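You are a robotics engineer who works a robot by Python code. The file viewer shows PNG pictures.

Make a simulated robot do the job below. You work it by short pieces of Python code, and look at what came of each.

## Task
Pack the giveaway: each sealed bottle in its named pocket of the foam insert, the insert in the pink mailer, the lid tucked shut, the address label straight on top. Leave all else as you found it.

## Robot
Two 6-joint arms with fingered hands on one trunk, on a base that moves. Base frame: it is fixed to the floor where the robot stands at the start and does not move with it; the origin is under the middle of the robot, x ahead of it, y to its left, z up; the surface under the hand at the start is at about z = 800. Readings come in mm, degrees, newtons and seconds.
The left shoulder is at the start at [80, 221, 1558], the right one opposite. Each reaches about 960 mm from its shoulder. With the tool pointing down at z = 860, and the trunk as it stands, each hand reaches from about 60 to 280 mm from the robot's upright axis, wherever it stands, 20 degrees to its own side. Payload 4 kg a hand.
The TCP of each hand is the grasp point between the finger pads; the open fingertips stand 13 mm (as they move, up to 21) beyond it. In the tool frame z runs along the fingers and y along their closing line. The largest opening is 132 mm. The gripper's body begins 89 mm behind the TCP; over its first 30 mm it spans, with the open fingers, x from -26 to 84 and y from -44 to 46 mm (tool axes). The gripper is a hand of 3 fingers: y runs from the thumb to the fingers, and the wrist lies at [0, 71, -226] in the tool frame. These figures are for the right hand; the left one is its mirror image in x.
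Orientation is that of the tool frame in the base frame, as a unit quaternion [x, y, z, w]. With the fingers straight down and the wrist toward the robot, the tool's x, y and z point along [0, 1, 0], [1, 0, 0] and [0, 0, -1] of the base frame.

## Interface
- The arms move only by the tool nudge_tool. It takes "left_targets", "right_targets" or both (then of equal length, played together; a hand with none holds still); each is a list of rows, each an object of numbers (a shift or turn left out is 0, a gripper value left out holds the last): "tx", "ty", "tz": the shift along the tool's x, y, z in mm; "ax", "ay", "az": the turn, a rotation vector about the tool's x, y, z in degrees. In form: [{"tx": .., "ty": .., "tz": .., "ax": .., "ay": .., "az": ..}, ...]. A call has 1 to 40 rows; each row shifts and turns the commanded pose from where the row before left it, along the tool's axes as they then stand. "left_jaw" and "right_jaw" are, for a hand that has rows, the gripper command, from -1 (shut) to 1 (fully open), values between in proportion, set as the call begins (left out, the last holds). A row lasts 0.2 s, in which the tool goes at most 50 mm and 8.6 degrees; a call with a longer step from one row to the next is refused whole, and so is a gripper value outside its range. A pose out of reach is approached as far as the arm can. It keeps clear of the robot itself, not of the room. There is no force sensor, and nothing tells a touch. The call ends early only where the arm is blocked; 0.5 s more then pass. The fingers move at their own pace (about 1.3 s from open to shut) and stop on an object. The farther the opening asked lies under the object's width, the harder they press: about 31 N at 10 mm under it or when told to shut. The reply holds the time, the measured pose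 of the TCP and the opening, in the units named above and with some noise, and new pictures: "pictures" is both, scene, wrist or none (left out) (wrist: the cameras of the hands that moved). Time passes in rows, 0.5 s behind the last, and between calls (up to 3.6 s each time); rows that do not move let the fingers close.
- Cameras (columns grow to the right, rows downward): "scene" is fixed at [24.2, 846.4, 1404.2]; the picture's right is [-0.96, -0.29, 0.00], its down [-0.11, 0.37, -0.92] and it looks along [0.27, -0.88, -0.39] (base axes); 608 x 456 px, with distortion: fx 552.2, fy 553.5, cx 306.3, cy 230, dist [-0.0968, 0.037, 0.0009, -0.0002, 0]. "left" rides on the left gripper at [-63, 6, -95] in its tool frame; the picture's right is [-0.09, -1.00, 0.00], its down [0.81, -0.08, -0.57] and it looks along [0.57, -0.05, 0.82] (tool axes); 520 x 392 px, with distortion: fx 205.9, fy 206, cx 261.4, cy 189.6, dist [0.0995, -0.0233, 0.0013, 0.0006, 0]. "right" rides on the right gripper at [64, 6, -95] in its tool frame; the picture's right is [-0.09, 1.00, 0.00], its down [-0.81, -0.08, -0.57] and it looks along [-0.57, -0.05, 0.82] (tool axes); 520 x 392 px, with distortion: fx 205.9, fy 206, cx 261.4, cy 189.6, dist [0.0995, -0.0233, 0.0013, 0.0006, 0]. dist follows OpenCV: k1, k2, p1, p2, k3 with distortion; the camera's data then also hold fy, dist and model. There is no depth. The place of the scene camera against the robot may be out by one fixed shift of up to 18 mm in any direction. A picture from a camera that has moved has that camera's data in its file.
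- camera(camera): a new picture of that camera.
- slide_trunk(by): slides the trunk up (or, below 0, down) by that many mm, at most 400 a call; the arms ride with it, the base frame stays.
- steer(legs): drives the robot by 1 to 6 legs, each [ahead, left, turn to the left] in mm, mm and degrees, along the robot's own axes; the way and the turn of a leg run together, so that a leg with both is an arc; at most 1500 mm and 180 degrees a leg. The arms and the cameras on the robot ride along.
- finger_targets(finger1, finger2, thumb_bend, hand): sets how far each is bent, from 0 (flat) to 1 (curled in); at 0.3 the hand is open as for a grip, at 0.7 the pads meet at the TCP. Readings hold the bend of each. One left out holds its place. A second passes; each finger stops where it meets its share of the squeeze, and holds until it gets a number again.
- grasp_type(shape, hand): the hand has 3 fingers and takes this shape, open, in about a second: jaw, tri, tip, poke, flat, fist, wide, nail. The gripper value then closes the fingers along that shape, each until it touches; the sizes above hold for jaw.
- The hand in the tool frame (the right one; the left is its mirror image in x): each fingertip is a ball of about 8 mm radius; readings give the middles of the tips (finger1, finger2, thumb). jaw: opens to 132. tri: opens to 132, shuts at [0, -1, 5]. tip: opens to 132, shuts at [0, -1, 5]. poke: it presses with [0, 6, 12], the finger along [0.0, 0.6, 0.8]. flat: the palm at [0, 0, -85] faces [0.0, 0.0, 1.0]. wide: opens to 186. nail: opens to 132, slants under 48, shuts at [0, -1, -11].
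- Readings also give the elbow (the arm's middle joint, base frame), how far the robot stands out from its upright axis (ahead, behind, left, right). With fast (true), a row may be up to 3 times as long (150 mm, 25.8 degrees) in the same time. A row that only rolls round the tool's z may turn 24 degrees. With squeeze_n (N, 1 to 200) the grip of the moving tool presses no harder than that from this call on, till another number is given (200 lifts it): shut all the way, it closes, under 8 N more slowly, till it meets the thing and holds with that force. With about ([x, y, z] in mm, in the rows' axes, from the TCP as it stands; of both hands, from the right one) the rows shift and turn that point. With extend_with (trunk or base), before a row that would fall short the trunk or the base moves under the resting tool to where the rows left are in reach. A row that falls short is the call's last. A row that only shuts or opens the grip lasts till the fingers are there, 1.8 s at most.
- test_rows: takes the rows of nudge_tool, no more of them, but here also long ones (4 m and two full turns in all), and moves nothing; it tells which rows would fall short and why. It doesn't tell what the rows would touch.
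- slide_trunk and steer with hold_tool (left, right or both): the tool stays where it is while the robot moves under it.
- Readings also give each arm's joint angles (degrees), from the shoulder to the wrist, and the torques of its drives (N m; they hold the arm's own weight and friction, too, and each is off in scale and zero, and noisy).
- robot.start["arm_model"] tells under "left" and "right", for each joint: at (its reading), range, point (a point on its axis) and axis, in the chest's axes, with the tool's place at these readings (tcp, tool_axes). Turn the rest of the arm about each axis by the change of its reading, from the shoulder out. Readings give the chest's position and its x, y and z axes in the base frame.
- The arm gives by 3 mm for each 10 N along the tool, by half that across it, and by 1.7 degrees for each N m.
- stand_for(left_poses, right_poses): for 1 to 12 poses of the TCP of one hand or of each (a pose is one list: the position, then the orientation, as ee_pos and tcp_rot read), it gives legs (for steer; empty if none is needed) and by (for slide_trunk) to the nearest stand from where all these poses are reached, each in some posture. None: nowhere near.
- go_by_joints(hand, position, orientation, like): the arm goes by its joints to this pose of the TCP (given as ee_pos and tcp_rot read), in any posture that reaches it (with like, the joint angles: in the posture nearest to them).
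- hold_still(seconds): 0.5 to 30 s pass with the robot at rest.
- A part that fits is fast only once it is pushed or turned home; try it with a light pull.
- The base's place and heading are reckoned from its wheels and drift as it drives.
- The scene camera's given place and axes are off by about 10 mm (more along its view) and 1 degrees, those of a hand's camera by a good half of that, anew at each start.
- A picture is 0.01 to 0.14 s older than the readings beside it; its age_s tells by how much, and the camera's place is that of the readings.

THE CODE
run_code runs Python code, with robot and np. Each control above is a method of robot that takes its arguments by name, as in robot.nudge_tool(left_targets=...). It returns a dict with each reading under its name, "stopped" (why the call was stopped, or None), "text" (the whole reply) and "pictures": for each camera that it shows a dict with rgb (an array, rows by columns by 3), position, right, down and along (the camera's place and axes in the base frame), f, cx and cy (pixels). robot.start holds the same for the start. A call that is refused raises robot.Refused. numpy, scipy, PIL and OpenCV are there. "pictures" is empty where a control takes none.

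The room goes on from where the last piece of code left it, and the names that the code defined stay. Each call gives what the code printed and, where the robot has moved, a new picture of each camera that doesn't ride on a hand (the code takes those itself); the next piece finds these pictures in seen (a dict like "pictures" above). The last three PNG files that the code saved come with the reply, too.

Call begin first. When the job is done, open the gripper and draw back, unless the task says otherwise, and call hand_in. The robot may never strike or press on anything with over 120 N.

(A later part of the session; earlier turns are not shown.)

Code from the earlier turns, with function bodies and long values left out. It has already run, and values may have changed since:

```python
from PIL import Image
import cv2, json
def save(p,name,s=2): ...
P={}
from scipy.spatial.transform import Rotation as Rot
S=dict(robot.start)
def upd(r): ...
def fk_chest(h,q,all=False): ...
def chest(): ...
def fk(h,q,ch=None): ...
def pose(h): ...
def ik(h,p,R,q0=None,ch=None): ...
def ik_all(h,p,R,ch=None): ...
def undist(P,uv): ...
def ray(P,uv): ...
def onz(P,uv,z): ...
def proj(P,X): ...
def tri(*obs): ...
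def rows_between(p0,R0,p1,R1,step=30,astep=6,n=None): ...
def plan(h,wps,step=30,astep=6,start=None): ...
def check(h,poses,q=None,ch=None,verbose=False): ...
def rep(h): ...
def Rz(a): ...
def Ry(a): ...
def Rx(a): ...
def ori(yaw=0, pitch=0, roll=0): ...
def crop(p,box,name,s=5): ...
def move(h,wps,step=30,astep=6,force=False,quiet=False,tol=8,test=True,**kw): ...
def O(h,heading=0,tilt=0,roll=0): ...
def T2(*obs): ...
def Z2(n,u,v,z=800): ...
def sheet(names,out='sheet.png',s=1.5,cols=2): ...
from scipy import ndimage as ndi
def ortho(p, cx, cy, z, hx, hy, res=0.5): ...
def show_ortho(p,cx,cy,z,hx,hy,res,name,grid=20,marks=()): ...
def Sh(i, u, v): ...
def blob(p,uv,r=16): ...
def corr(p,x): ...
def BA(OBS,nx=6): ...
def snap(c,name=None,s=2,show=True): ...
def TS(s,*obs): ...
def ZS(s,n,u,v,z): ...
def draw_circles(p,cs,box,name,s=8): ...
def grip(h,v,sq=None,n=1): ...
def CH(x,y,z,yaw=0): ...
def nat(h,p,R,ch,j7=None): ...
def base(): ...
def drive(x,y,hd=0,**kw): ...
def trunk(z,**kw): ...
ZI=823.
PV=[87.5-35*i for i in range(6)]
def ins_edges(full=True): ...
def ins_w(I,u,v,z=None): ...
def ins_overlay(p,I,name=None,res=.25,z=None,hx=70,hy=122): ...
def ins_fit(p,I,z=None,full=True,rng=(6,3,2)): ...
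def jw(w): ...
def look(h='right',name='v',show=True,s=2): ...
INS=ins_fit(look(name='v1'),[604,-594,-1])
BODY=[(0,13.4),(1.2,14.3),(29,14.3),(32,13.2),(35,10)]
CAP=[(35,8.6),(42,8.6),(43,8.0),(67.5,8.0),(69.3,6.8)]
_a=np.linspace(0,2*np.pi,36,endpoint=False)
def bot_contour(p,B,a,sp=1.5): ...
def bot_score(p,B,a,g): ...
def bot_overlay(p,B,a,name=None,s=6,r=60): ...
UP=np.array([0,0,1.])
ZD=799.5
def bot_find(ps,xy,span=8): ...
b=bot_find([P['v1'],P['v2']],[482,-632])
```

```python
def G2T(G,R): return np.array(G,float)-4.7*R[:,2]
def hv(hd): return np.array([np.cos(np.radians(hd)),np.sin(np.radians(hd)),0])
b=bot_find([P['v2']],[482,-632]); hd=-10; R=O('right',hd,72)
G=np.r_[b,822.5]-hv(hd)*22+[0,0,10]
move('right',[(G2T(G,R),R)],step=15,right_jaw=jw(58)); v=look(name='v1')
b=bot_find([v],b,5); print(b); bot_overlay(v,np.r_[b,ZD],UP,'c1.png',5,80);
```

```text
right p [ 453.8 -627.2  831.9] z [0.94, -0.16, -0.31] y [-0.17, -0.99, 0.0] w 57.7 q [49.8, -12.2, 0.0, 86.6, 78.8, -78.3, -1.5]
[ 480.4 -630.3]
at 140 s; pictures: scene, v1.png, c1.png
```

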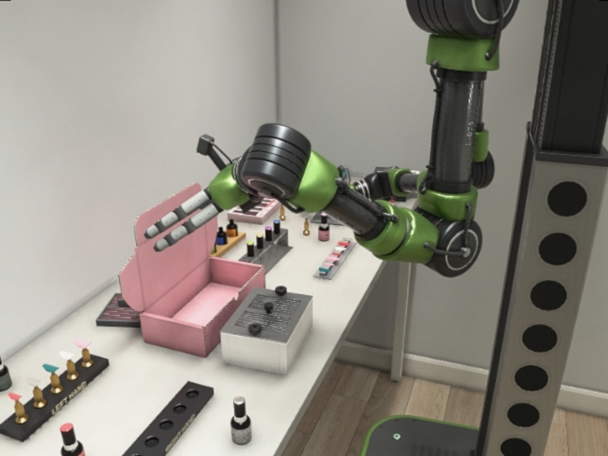

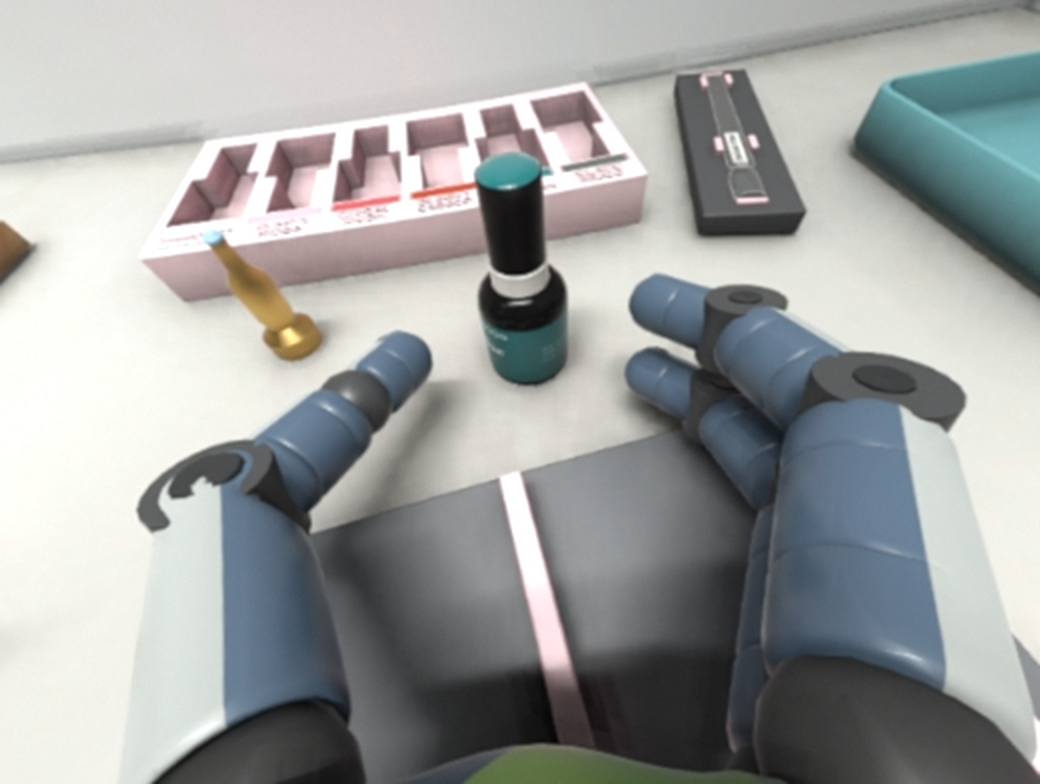

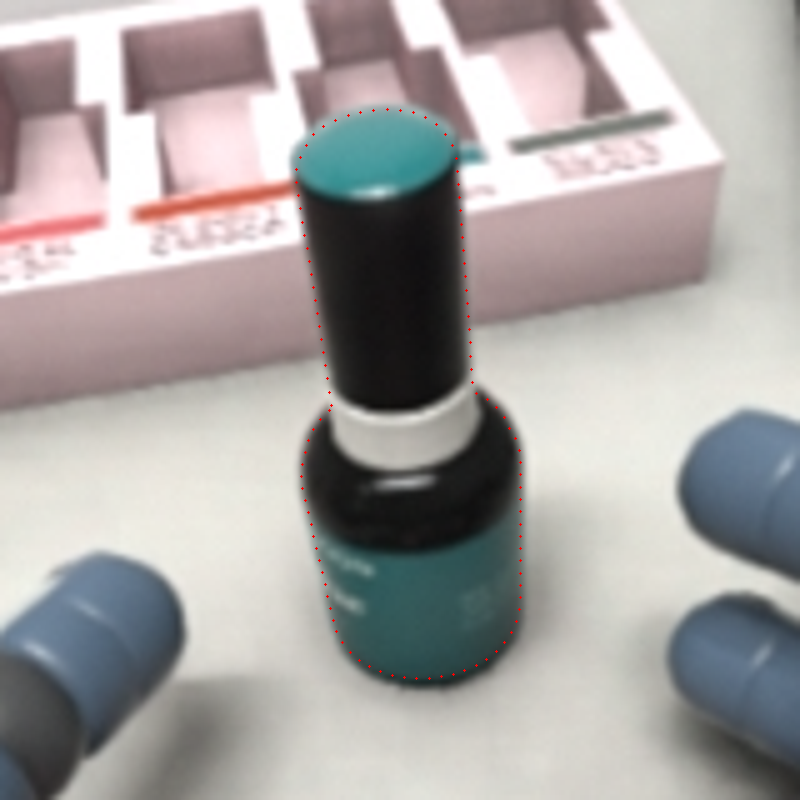

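```python
G=np.r_[b,820.3]-hv(hd)*.5
move('right',[(G2T(G,R),R)],step=8); v=look(name='v1',show=False)
def inT(h,X): p,R=pose(h); return R.T@(np.array(X)-p)
b2=bot_find([v],b,3); print(b2,'G in tool',inT('right',np.r_[b2,pose('right')[0][2]-1.4]))
print(grip('right',jw(40)),grip('right',-1,sq=7),S['right_fingertips'])
v=look(name='v2'); print(bot_find([v],b,3))
bot_overlay(v,np.r_[b2,ZD],UP,'c1.png',5,90);
```

```text
right p [ 475.4 -628.4  822.7] z [0.94, -0.16, -0.31] y [-0.17, -0.99, 0.0] w 57.7 q [46.7, -9.4, 0.0, 82.6, 79.8, -75.2, -2.1]
[ 480.1 -631.2] G in tool [0.3 2.  5.3]
40.5 26.6 [[12.3, 20.1, 5.1], [-12.4, 20.9, 4.8], [0.4, -21.1, 3.0]]
[ 480.4 -630.6]
at 145 s; pictures: scene, v2.png, c1.png
```

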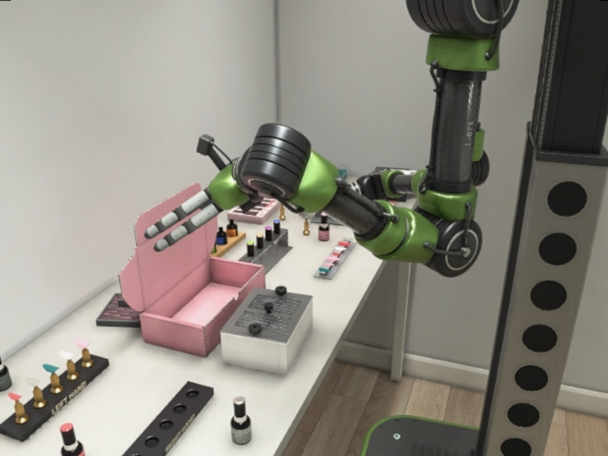

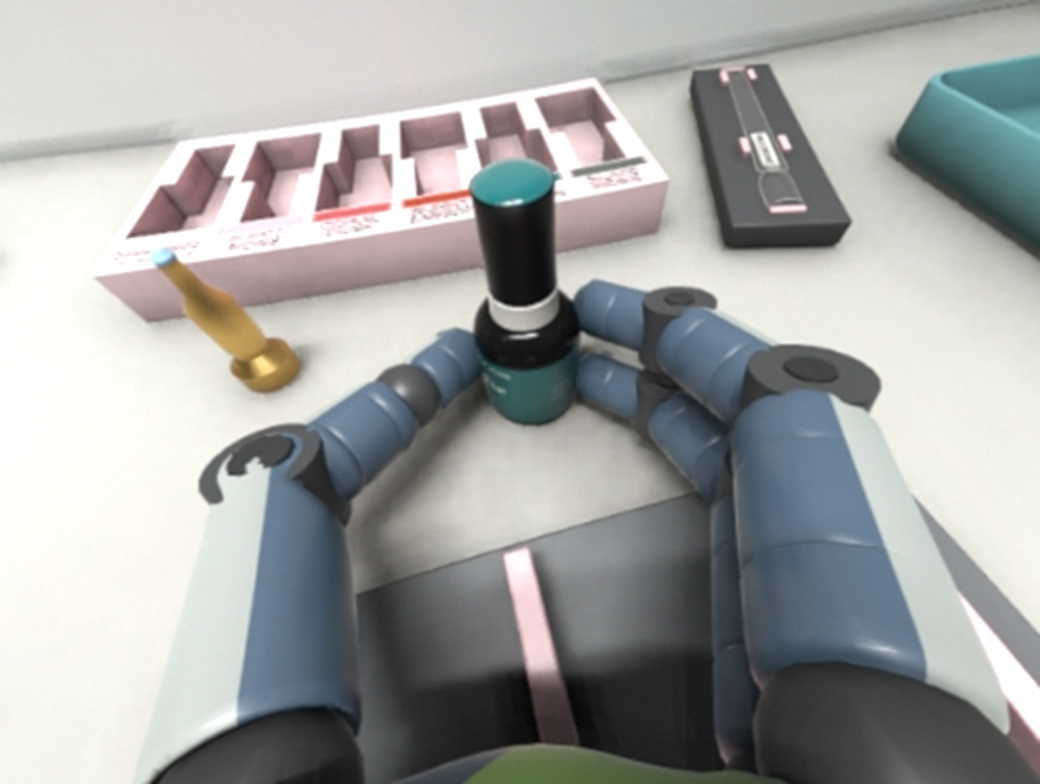

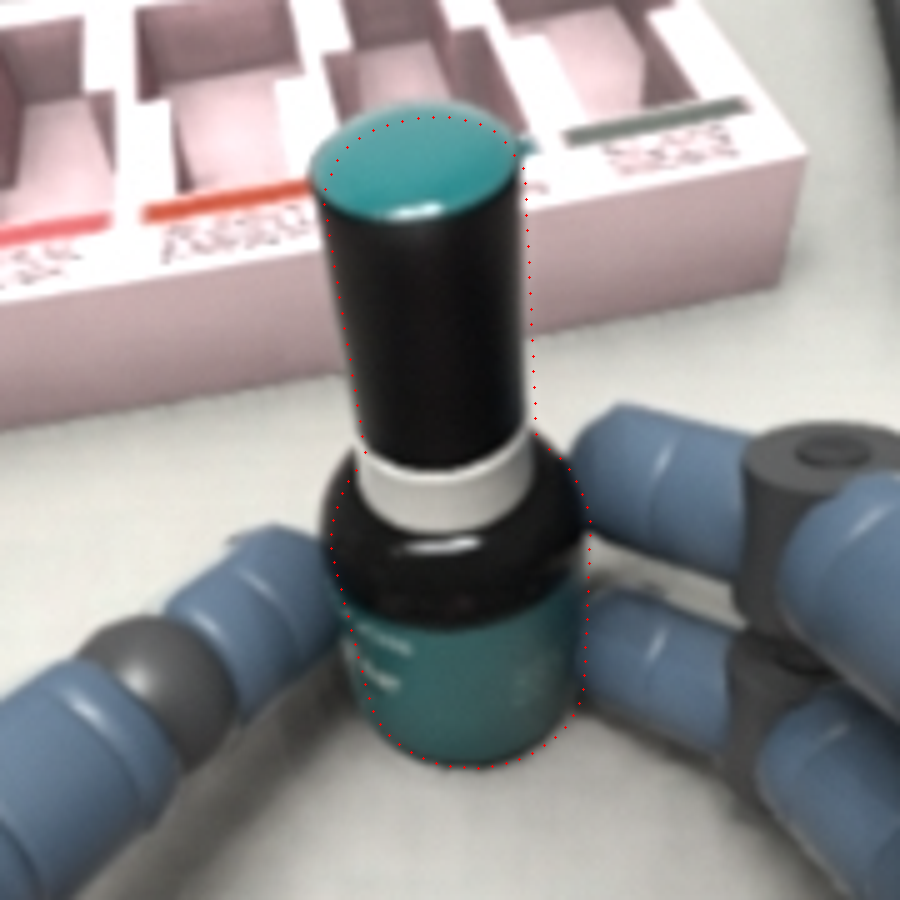

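```python
from scipy.optimize import minimize
def hand_fit(v,Bt,at,w=1.):
    p,R=v['tcp']; g=cv2.GaussianBlur(v['rgb'].astype(np.float32),(0,0),.7)
    Gt=Bt+at*21
    def mk(x):
        a=Rot.from_rotvec(np.radians([0,x[3],x[4]])).apply(at); return Gt+x[:3]-21*a,a
    def f(x):
        B,a=mk(x); return -bot_score(v,p+R@B,R@a,g)+w*(.004*(x[:3]**2).sum()+.001*(x[3:]**2).sum())
    best=None
    for k in range(4):
        x0=np.zeros(5) if k==0 else np.random.randn(5)*[1,1,1,2,2]
        s=minimize(f,x0,method='Nelder-Mead',options=dict(initial_simplex=np.vstack([x0,x0+np.diag([1,1,1,2,2.])]),xatol=.05,fatol=.002,maxfev=400))
        if best is None or s.fun<best.fun: best=s
    print('in-hand change',best.x.round(1),'score',round(-best.fun,1)); return mk(best.x)
p,R=v['tcp']; b3=bot_find([v],b,3); Bt=R.T@(np.r_[b3,ZD]-p); at=R.T@UP; print(Bt,at.round(2).tolist())
move('right',[(p+[0,0,30],None,10),(p+[10,0,90],None,20)],squeeze_n=10); print(S['right_fingertips'])
v=look(name='v1',show=False); B1,a1=hand_fit(v,Bt,at)
def pocket(i,I=None):
    I=INS if I is None else I
    d=1 if i%2==1 else -1; u0=-31.0 if d==1 else 42.1
    return ins_w(I,u0,PV[i-1]),I[2]+(0 if d==1 else 180)
E,ph=pocket(5); print(E,ph)
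Rp=O('right',ph,-8)
move('right',[([560,-640,920],O('right',-5,35)),(E+hv(ph)*24+[0,0,50],Rp)])
v=look(name='v2'); B2,a2=hand_fit(v,Bt,at); p,R=v['tcp']
bot_overlay(v,p+R@B2,R@a2,'c1.png',5,90); print(ins_fit(v,INS),INS)
```

```text
[-20.1   1.5  12.2] [0.95, 0.0, -0.31]
right p [ 484.4 -628.3  911.9] z [0.94, -0.16, -0.31] y [-0.17, -0.99, -0.0] w 26.1 q [45.6, -12.1, 0.0, 100.3, 76.6, -77.2, 13.2]
[[12.3, 20.0, 5.2], [-11.7, 20.8, 4.5], [0.1, -20.8, 3.9]]
in-hand change [ 0.7 -0.6  0.3  2.   3.5] score 8.9
[ 572.5 -647.5  823. ] -0.8499999999999999
right p [ 596.8 -649.1  872.8] z [-0.14, 0.0, -0.99] y [-0.02, -1.0, 0.0] w 26.1 q [25.3, 46.6, 0.0, 36.9, 34.2, -105.8, 71.3]
in-hand change [-0.9 -0.3  2.2 -0.1  4. ] score 6.9
[ 602.2 -595.2   -0.8] [ 604.2 -595.5   -0.8]
at 151 s; pictures: scene, v2.png, c1.png
```

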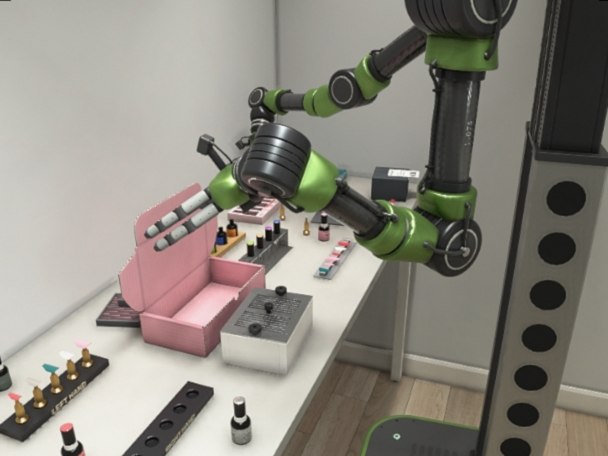

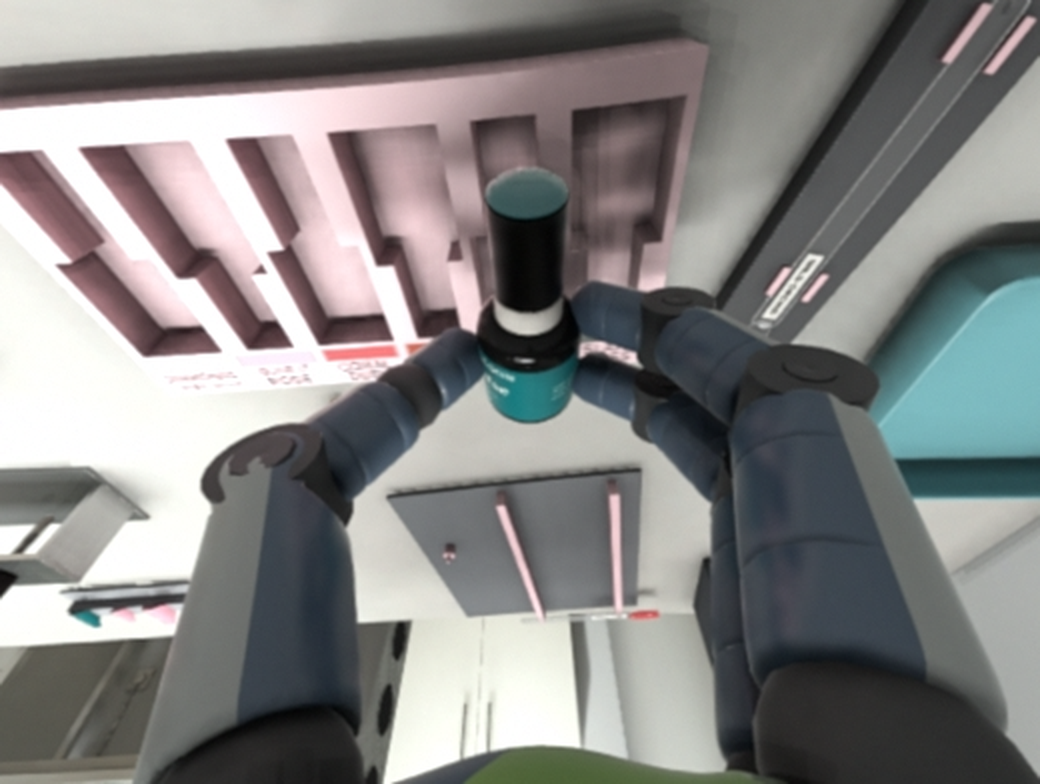

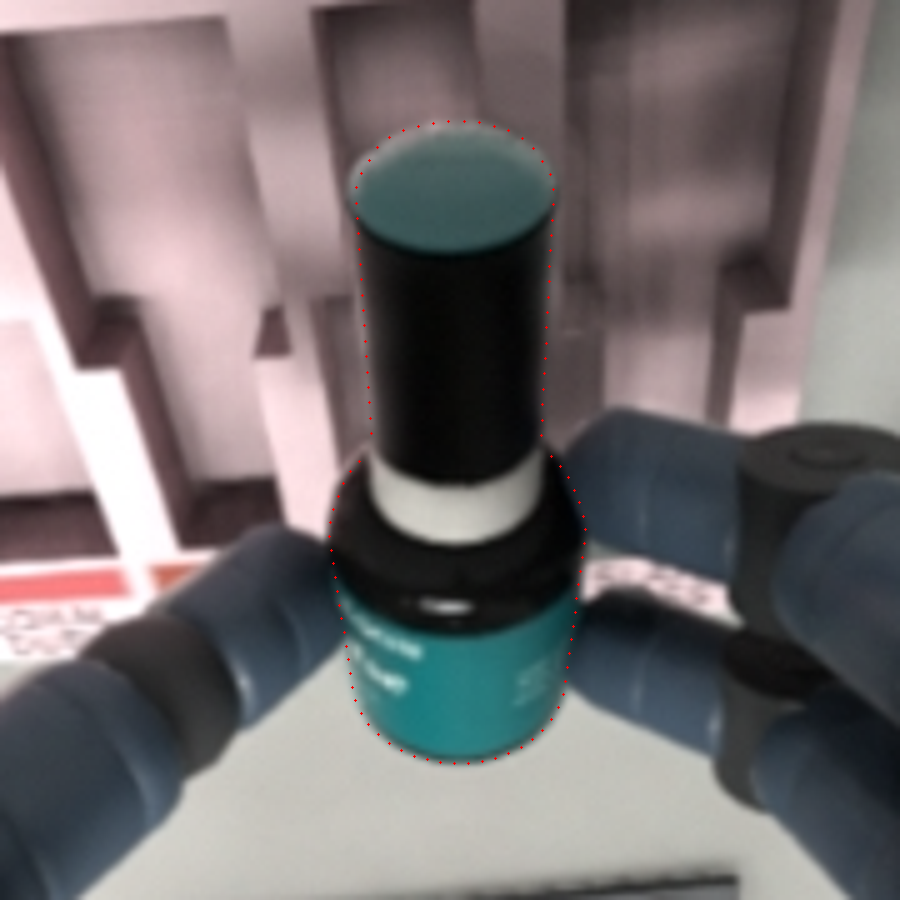

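```python
def ins_fit3(p,I,z=None,skip=()):
    z=ZI if z is None else z
    g=cv2.GaussianBlur(p['rgb'].astype(np.float32),(0,0),.7)
    pts=[];nr=[]
    for a,b,k in ins_edges(True):
        if k=='o':
            a=a.copy();b=b.copy()
            if a[0]==53 and b[0]==53: a[0]=b[0]=52
        n=max(2,int(np.linalg.norm(b-a)/2)); d=(b-a)/np.linalg.norm(b-a)
        for t in np.linspace(0,1,n): pts.append(a+(b-a)*t); nr.append([d[1],-d[0]])
    pts=np.array(pts);nr=np.array(nr)
    uv=proj(p,ins_w(I,pts[:,0],pts[:,1],z)); ok=(uv[:,0]>4)&(uv[:,0]<515)&(uv[:,1]>4)&(uv[:,1]<387)
    pts=pts[ok];nr=nr[ok]
    smp=lambda x:np.stack([ndi.map_coordinates(g[...,c],[x[:,1],x[:,0]],order=1,mode='nearest') for c in range(3)],1)
    def sc_(x):
        q=proj(p,ins_w(x[:3],pts[:,0],pts[:,1],x[3])); q2=proj(p,ins_w(x[:3],pts[:,0]+.1*nr[:,0],pts[:,1]+.1*nr[:,1],x[3]))
        n=q2-q; n/=np.linalg.norm(n,axis=1)[:,None]
        return np.sqrt(np.linalg.norm(smp(q+.8*n)-smp(q-.8*n),axis=1)).mean()
    best=None; xi=np.r_[I,z]
    for k in range(8):
        x0=xi+(0 if k==0 else np.random.randn(4)*[1.5,1.5,.4,1.5])
        s=minimize(lambda x:-sc_(x),x0,method='Nelder-Mead',options=dict(initial_simplex=np.vstack([x0,x0+np.diag([1,1,.4,1.])]),xatol=.03,fatol=.001,maxfev=300))
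        if best is None or s.fun<best.fun: best=s
    print('insert',best.x.round(2).tolist(),round(-best.fun,2)); return best.x[:3],best.x[3]
def overlay(p,I,z,B=None,a=None,name='c1.png',s=3,box=(60,0,460,300)):
    x0,y0,x1,y1=box
    im=np.array(Image.fromarray(p['rgb']).crop(box).resize(((x1-x0)*s,(y1-y0)*s),Image.BICUBIC))
    for A,Bb,k in ins_edges():
        t=np.linspace(0,1,int(np.linalg.norm(Bb-A)/2)+1)[:,None]; X=A+(Bb-A)*t
        for u,w in (proj(p,ins_w(I,X[:,0],X[:,1],z))-[x0,y0]+.5)*s:
            if abs(u)<5000 and abs(w)<5000: cv2.circle(im,(int(u),int(w)),1,(0,200,255),-1)
    if B is not None:
        for u,w in (bot_contour(p,B,a)[0]-[x0,y0]+.5)*s: cv2.circle(im,(int(u),int(w)),1,(255,0,0),-1)
    Image.fromarray(im).save(name)
def place_pose(i,I,z,Bt,at,lean,dz,aim=1.0):
    E,ph=pocket(i,I); R=O('right',ph,-lean); a=R@at
    R=Rz(((ph-np.degrees(np.arctan2(a[1],a[0]))+180)%360)-180)@R
    p=E+hv(ph)*aim-R@Bt
    low=min((R@np.array(t))[2] for t in([12,21,5],[-12,21,5],[0,-21,4]))
    p[2]=z+8+dz-low
    return p,R
Bh=(B1+B2)/2; ah=(a1+a2)/2; ah/=np.linalg.norm(ah); print(Bh,ah.round(3).tolist())
I,z=ins_fit3(v,INS)
p,R=place_pose(5,I,z,Bh,ah,10,11); move('right',[(p,R)],step=12)
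v=look(name='v2',show=False); I,z=ins_fit3(v,I,z); p,R=v['tcp']; overlay(v,I,z,p+R@Bh,R@ah)
print(place_pose(5,I,z,Bh,ah,10,1)[0]-p)
```

```text
[-20.   -0.3  13.8] [0.943, 0.064, -0.328]
insert [602.31, -595.12, -0.98, 822.73] 6.88
NOT MOVED: ik err 4.899268190333348 jump 13.798266554735658 [ 24.4  56.8   0.   12.1  30.9 -96.   62.1]
Traceback (most recent call last):
  File "code37", line 45, in <module>
    p,R=place_pose(5,I,z,Bh,ah,10,11); move('right',[(p,R)],step=12)
                                       ~~~~^^^^^^^^^^^^^^^^^^^^^^^^^
  File "code7", line 7, in move
    print('NOT MOVED: ik err',w,'jump',j,q); raise RuntimeError('ik')
                                             ^^^^^^^^^^^^^^^^^^^^^^^^
RuntimeError: ik
at 151 s; pictures: none, as the robot has not moved
```

```python
p,R=pose('right'); move('right',[(p+[-5,0,15],O('right',0,3))])
drive(-10,-300,hold_tool='right'); rep('right'); rep('left')
p,R=place_pose(5,I,z,Bh,ah,10,25); move('right',[(p,R)],step=12)
v=look(name='v2',show=False); I=ins_fit(v,I); I,z=ins_fit3(v,I,z)
p,R=place_pose(5,I,z,Bh,ah,10,10); move('right',[(p,R)],step=12)
v=look(name='v2',show=False); I,z=ins_fit3(v,I,z); p,R=v['tcp']; overlay(v,I,z,p+R@Bh,R@ah)
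print(place_pose(5,I,z,Bh,ah,10,1)[0]-p)
```

```text
right p [ 590.3 -648.1  888.1] z [0.05, -0.01, -1.0] y [-0.0, -1.0, 0.01] w 26.1 q [27.0, 35.1, 0.0, 60.5, 38.3, -109.1, 70.5]
base [  -5.3 -304.     0.4] None [-4.1, -298.9, 1404.6]
right p [ 590.  -647.   889.1] z [0.05, -0.0, -1.0] y [-0.0, -1.0, -0.0] w 25.3 q [21.9, 25.6, 0.0, 76.1, 40.8, -110.6, 79.4]
left p [ 458.5   65.  1072.6] z [0.82, 0.0, -0.57] y [-0.01, 1.0, -0.0] w 131.7 q [46.5, -6.5, 0.0, 133.3, 69.9, -106.8, 57.4]
right p [ 592.6 -646.8  862.4] z [-0.18, -0.01, -0.98] y [0.05, -1.0, 0.0] w 25.3 q [19.5, 35.4, 0.0, 55.2, 35.8, -111.8, 79.0]
insert [602.03, -596.09, -1.05, 821.88] 6.42
right p [ 593.3 -648.   846.9] z [-0.17, -0.01, -0.99] y [0.05, -1.0, -0.0] w 25.3 q [19.7, 35.9, 0.0, 51.8, 35.4, -109.2, 76.8]
insert [602.52, -595.01, -1.28, 822.7] 5.99
[ 0.2  1.8 -8.2]
at 158 s; pictures: scene, c1.png
```

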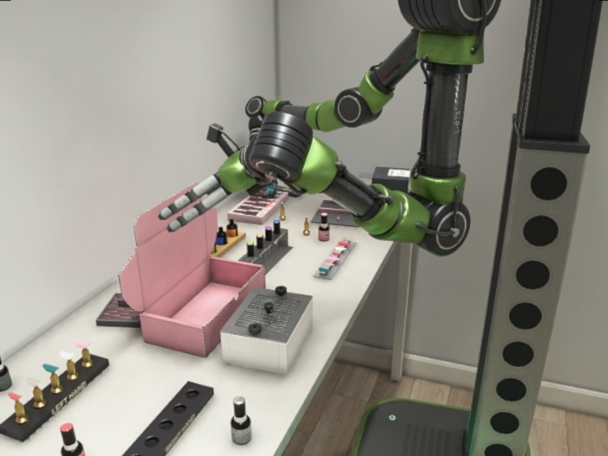

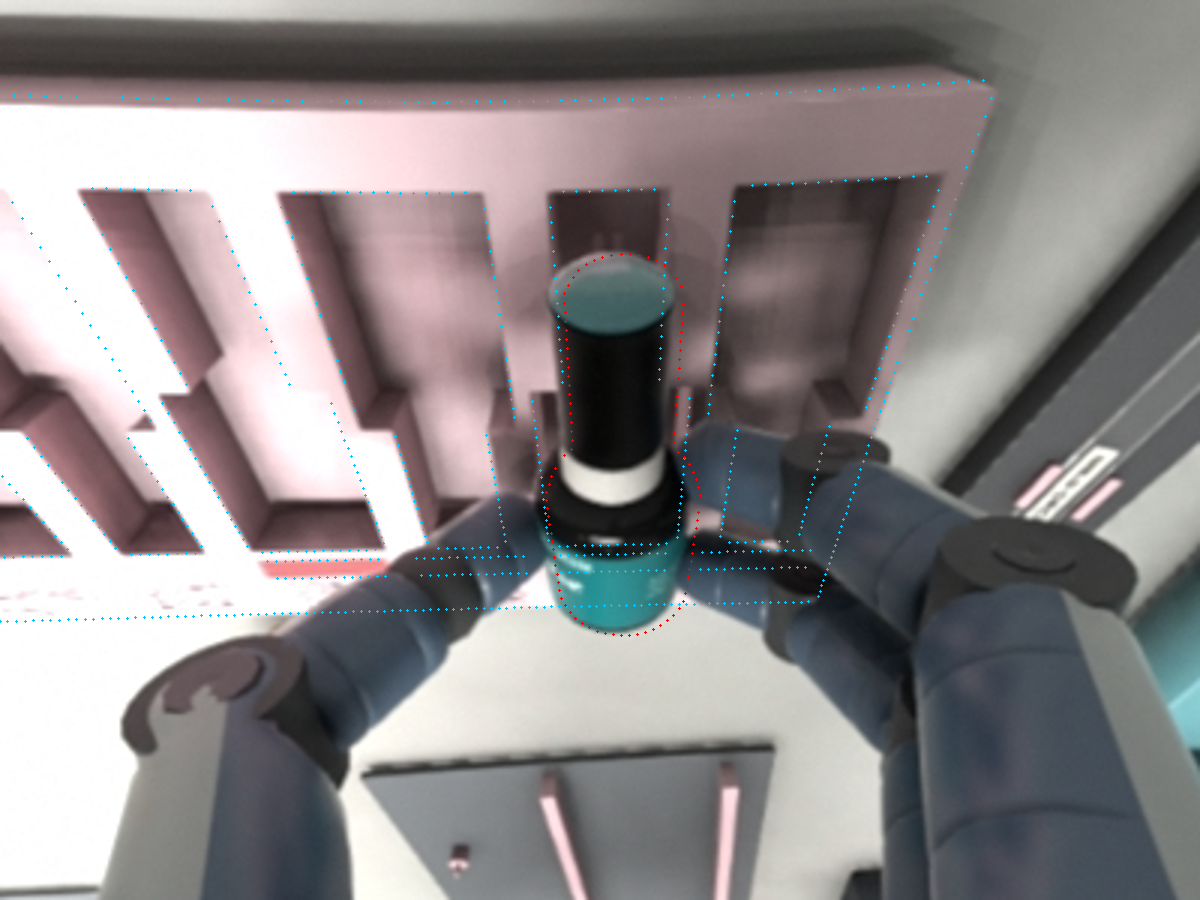

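```python
Bh,ah=hand_fit(v,Bh,ah,3); print(Bh,ah.round(3).tolist(),S['right_fingertips'])
p,R=place_pose(5,I,z,Bh,ah,10,.8); move('right',[(p,R)],step=5)
v=look(name='v2',show=False); I,z=ins_fit3(v,I,z); p,R=v['tcp']; overlay(v,I,z,p+R@Bh,R@ah)
d=place_pose(5,I,z,Bh,ah,10,.8)[0]-p; print(d)
```

```text
in-hand change [ 0.4 -2.1  0.6 -0.3  0.2] score 7.3
[-19.6  -2.5  14.3] [0.944, 0.067, -0.324] [[12.3, 20.0, 5.2], [-11.7, 20.8, 4.5], [0.0, -21.5, 4.3]]
right p [ 593.5 -647.6  839.2] z [-0.17, -0.01, -0.99] y [0.04, -1.0, 0.0] w 26.0 q [19.8, 36.2, 0.0, 50.0, 35.2, -107.8, 76.3]
insert [602.43, -595.5, -1.16, 822.28] 5.92
[-0.2 -1.2 -1.1]
at 159 s; pictures: scene, c1.png
```

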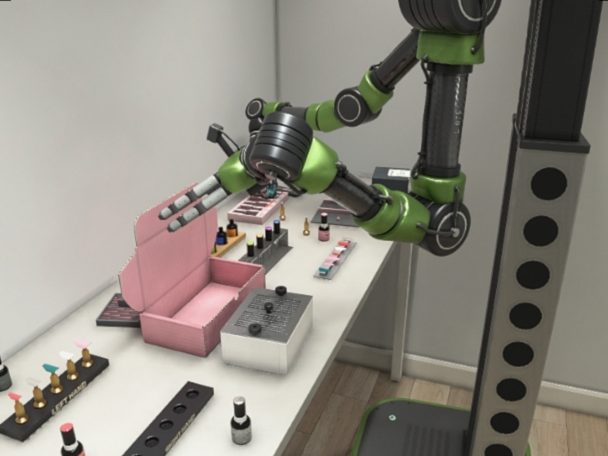

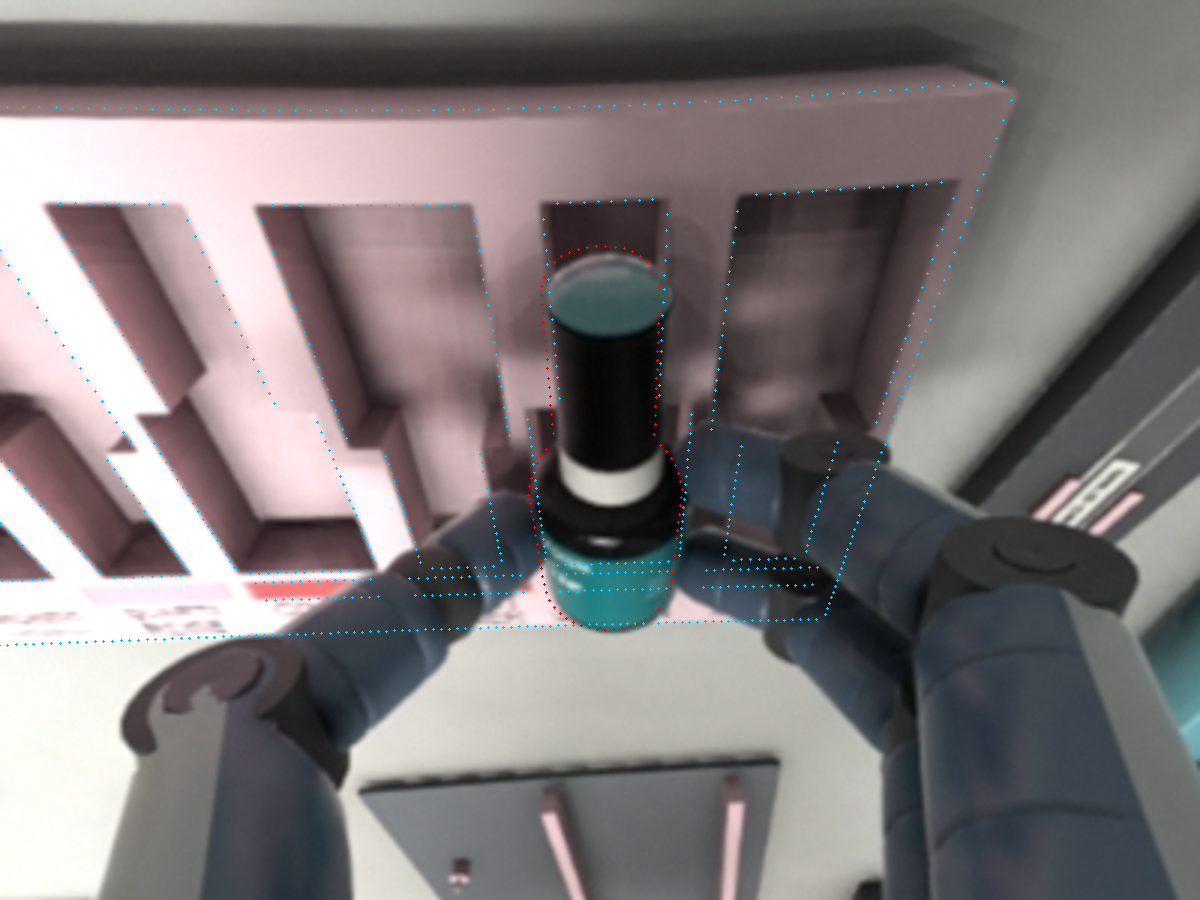

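```python
def rel(h,d,step=10,**kw):
    p,R=pose(h); return move(h,[(p+np.array(d,float),R)],step=step,**kw)
rel('right',[-.2,-.7,-1.1]); print(grip('right',jw(36),n=3)); look(name='v1')
rel('right',[-3,0,35]); 
move('right',[([595,-620,900],O('right',0,30))],right_jaw=jw(100)); v=look(name='v2');
```

```text
right p [ 593.6 -648.   838.9] z [-0.17, -0.01, -0.99] y [0.04, -1.0, 0.0] w 26.0 q [19.8, 36.3, 0.0, 49.7, 35.0, -107.7, 76.1]
36.8
right p [ 590.6 -648.1  871.7] z [-0.17, -0.01, -0.99] y [0.04, -1.0, 0.0] w 34.7 q [19.8, 34.7, 0.0, 58.0, 36.6, -113.2, 80.3]
right p [ 596.2 -620.6  900.3] z [0.49, 0.0, -0.87] y [-0.0, -1.0, -0.0] w 100.3 q [23.2, 10.0, 0.0, 95.6, 48.1, -94.6, 65.3]
at 167 s; pictures: scene, v1.png, v2.png
```

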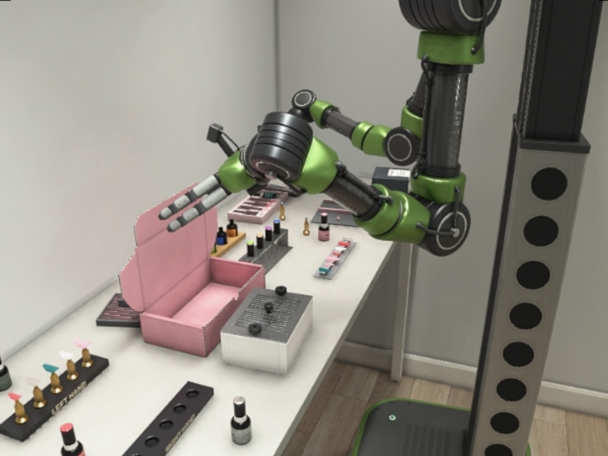

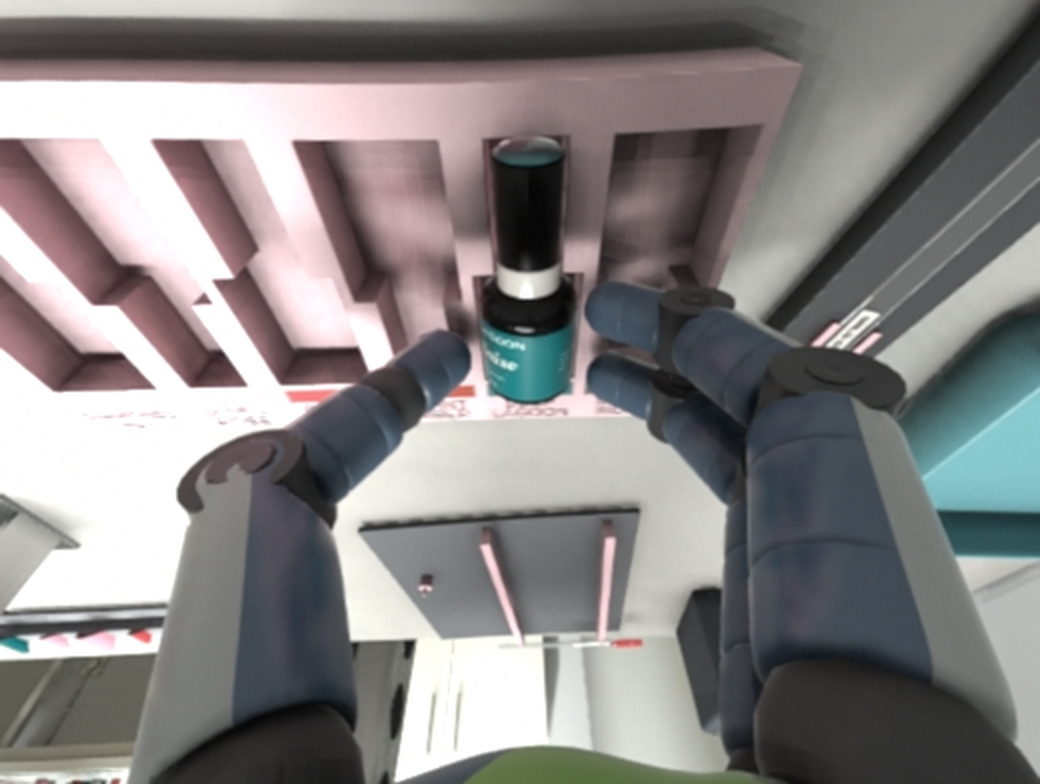

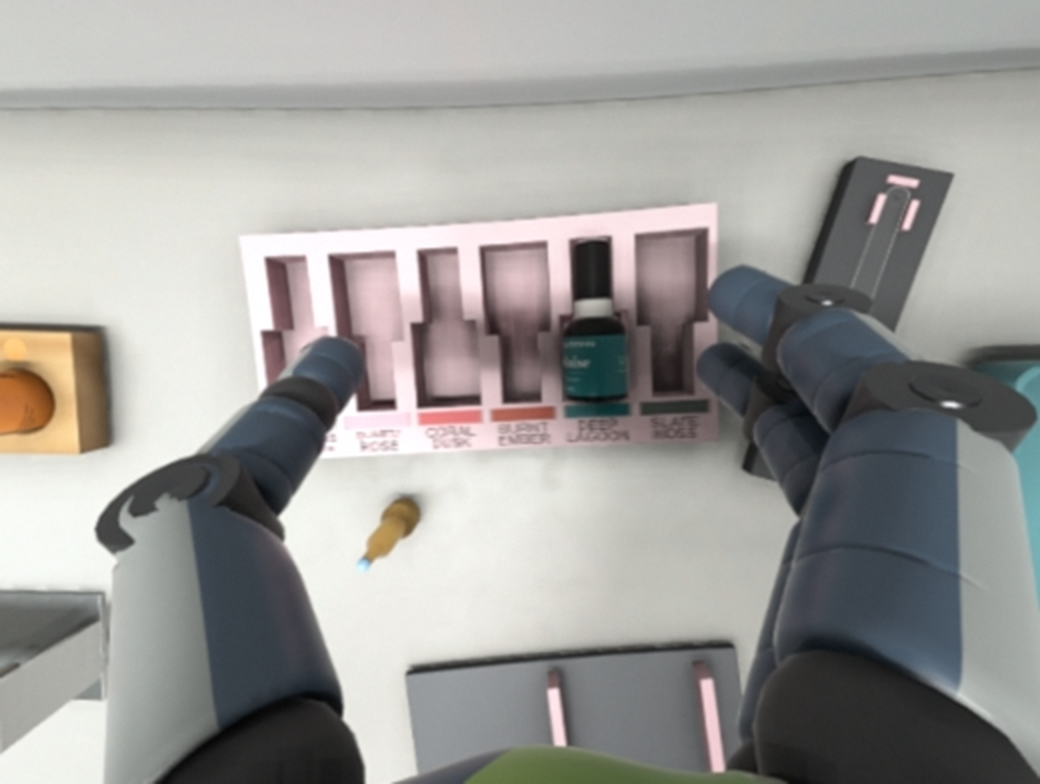

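```python
INS=I
move('right',[([560,-560,960],O('right',0,45))],right_jaw=jw(110))
drive(-190,-200); rep('right'); look(name='v1')
move('right',[([345,-455,915],O('right',15,62))]); look(name='v2');
```

```text
right p [ 559.  -558.4  960.1] z [0.71, 0.0, -0.7] y [0.0, -1.0, -0.0] w 110.8 q [18.9, -4.4, 0.0, 116.2, 51.7, -85.1, 62.4]
base [-192.1 -194.1   -0.6] None [-188.0, -198.7, 1404.5]
right p [ 374.  -462.1  959.9] z [0.71, -0.01, -0.7] y [-0.01, -1.0, 0.0] w 110.8 q [19.0, -4.4, 0.0, 116.2, 51.8, -85.0, 62.3]
right p [ 345.2 -454.1  916.3] z [0.85, 0.23, -0.47] y [0.26, -0.97, -0.0] w 110.8 q [28.8, -9.5, 0.0, 104.6, 69.1, -89.4, 24.6]
at 173 s; pictures: scene, v1.png, v2.png
```

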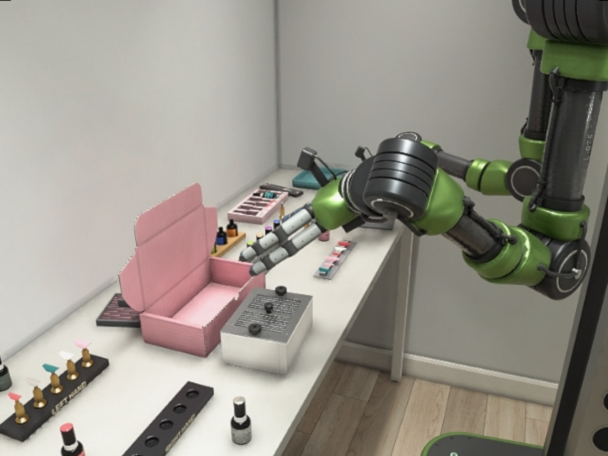

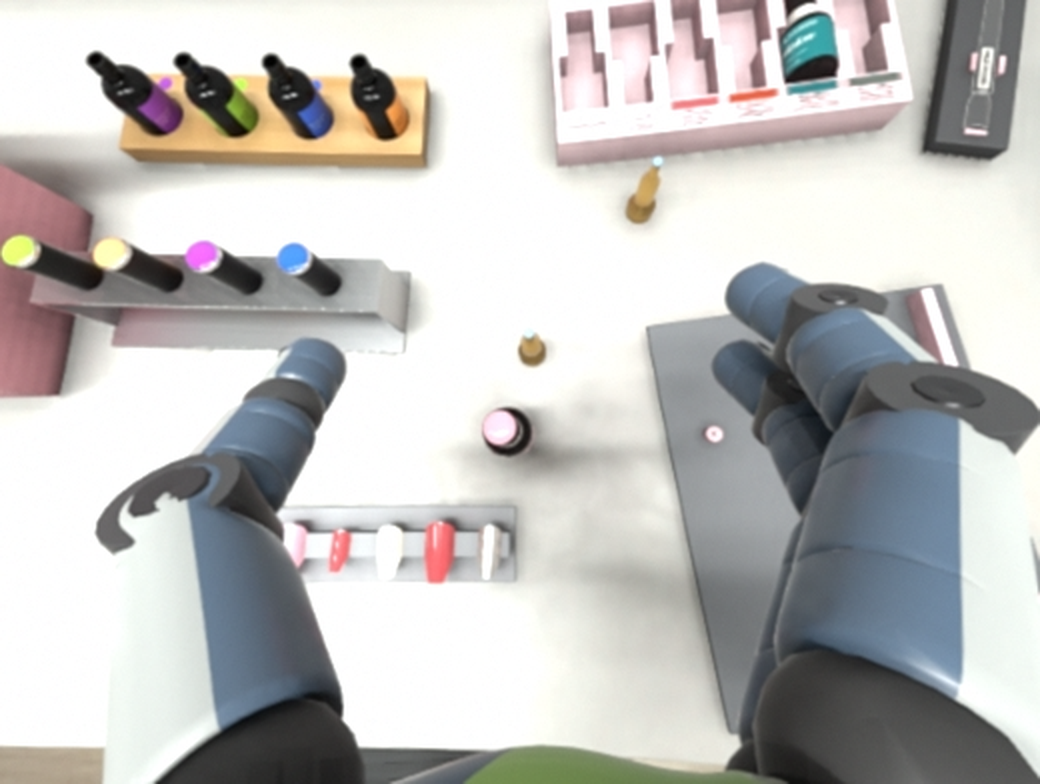

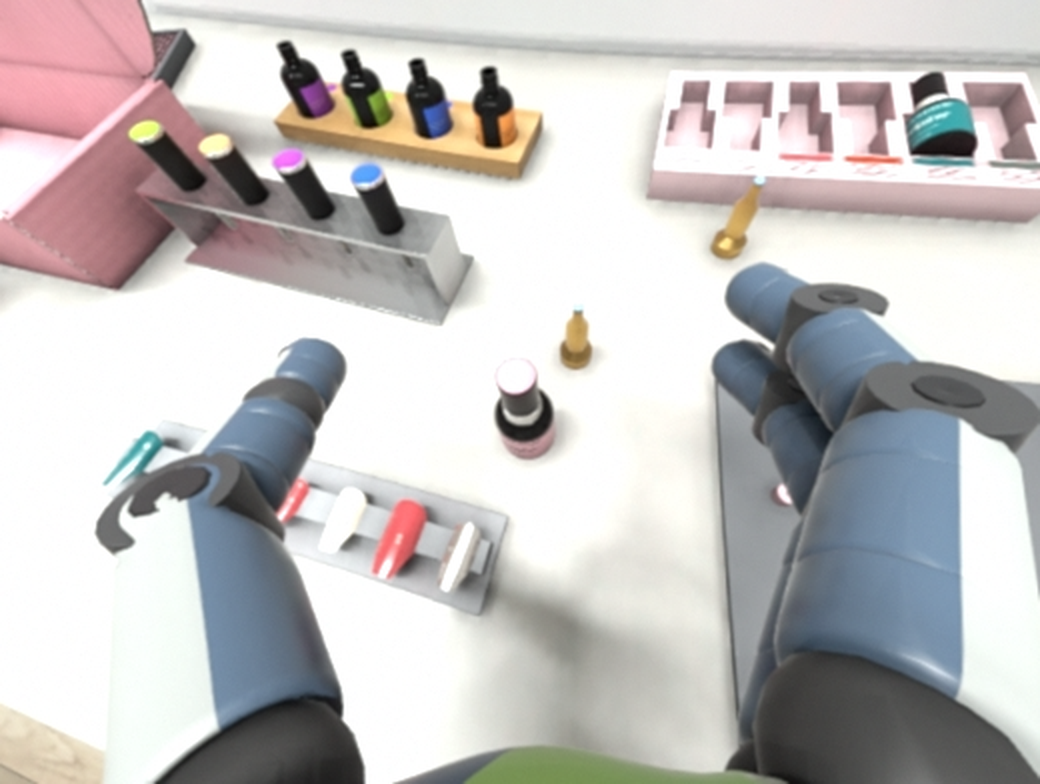

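```python
print('nail',TS(2,('v1',490,526),('v2',471,524)),TS(2,('v1',440,522),('v2',411,502)),TS(2,('v1',438,580),('v2',381,577)))
print('strip corner',TS(2,('v1',516,507),('v2',507,513)),TS(2,('v1',516,581),('v2',480,614)))
print('gold',TS(2,('v1',529,334),('v2',578,311)))
b=bot_find([P['v1'],P['v2']],[370,-443],12); print(b)
for hd in(30,40,50,60):
    R=O('right',hd,72); print(hd,ik('right',G2T(np.r_[b,820],R),R))
```

```text
nail (array([ 308.5, -428.2,  820.5]), [0.4, 0.4]) (array([ 312.4, -398.4,  821.2]), [1.0, 1.0]) (array([ 280.8, -395.9,  818.6]), [1.2, 1.2])
strip corner (array([ 317.3, -443. ,  815.1]), [1.0, 1.0]) (array([ 275.8, -440.2,  809.6]), [0.7, 0.7])
gold (array([ 415.4, -459.5,  845.1]), [0.7, 0.7])
[ 362.5 -441.2]
30 (array([ 31. ,   3.7,   0. ,  68. ,  72.9, -97.3,  -8.9]), np.float64(3.787875358537529e-13))
40 (array([  31.6,   10.7,    0. ,   59.1,   68.4, -106.1,  -14.2]), np.float64(1.7170911796102208e-12))
50 (array([  31.2,   18.9,    0. ,   47.3,   62.3, -112.8,  -21.5]), np.float64(2.9416869669524226e-13))
60 (array([  30. ,   30.9,    0. ,   27. ,   53.3, -115. ,  -33.8]), np.float64(1.0596056016215432))
at 173 s; pictures: none, as the robot has not moved
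```

```python
R=O('right',0,0)
move('right',[([355,-445,915],O('right',0,30)),(np.r_[b,895],R)],right_jaw=jw(56)); v=look(name='v1')
b=bot_find([v],b,6); print(b)
def top_G(b,R,z): return G2T(np.r_[b[:2],z]-1.7*R[:,1],R)
move('right',[(top_G(b,R,850),R)],step=15); v=look(name='v2')
b=bot_find([v],b,4); print(b);  bot_overlay(v,np.r_[b,ZD],UP,'c1.png',5,80);
```

```text
right p [ 363.2 -441.6  893.6] z [0.0, -0.01, -1.0] y [0.0, -1.0, 0.01] w 55.3 q [10.8, 16.3, 0.0, 91.1, 41.8, -110.3, 92.9]
[ 360.1 -441.8]
right p [ 358.8 -438.4  856. ] z [-0.0, 0.0, -1.0] y [0.0, -1.0, -0.0] w 55.3 q [11.0, 15.1, 0.0, 86.2, 41.0, -105.9, 88.8]
[ 357.9 -440.4]
at 178 s; pictures: scene, v1.png, v2.png, c1.png
```

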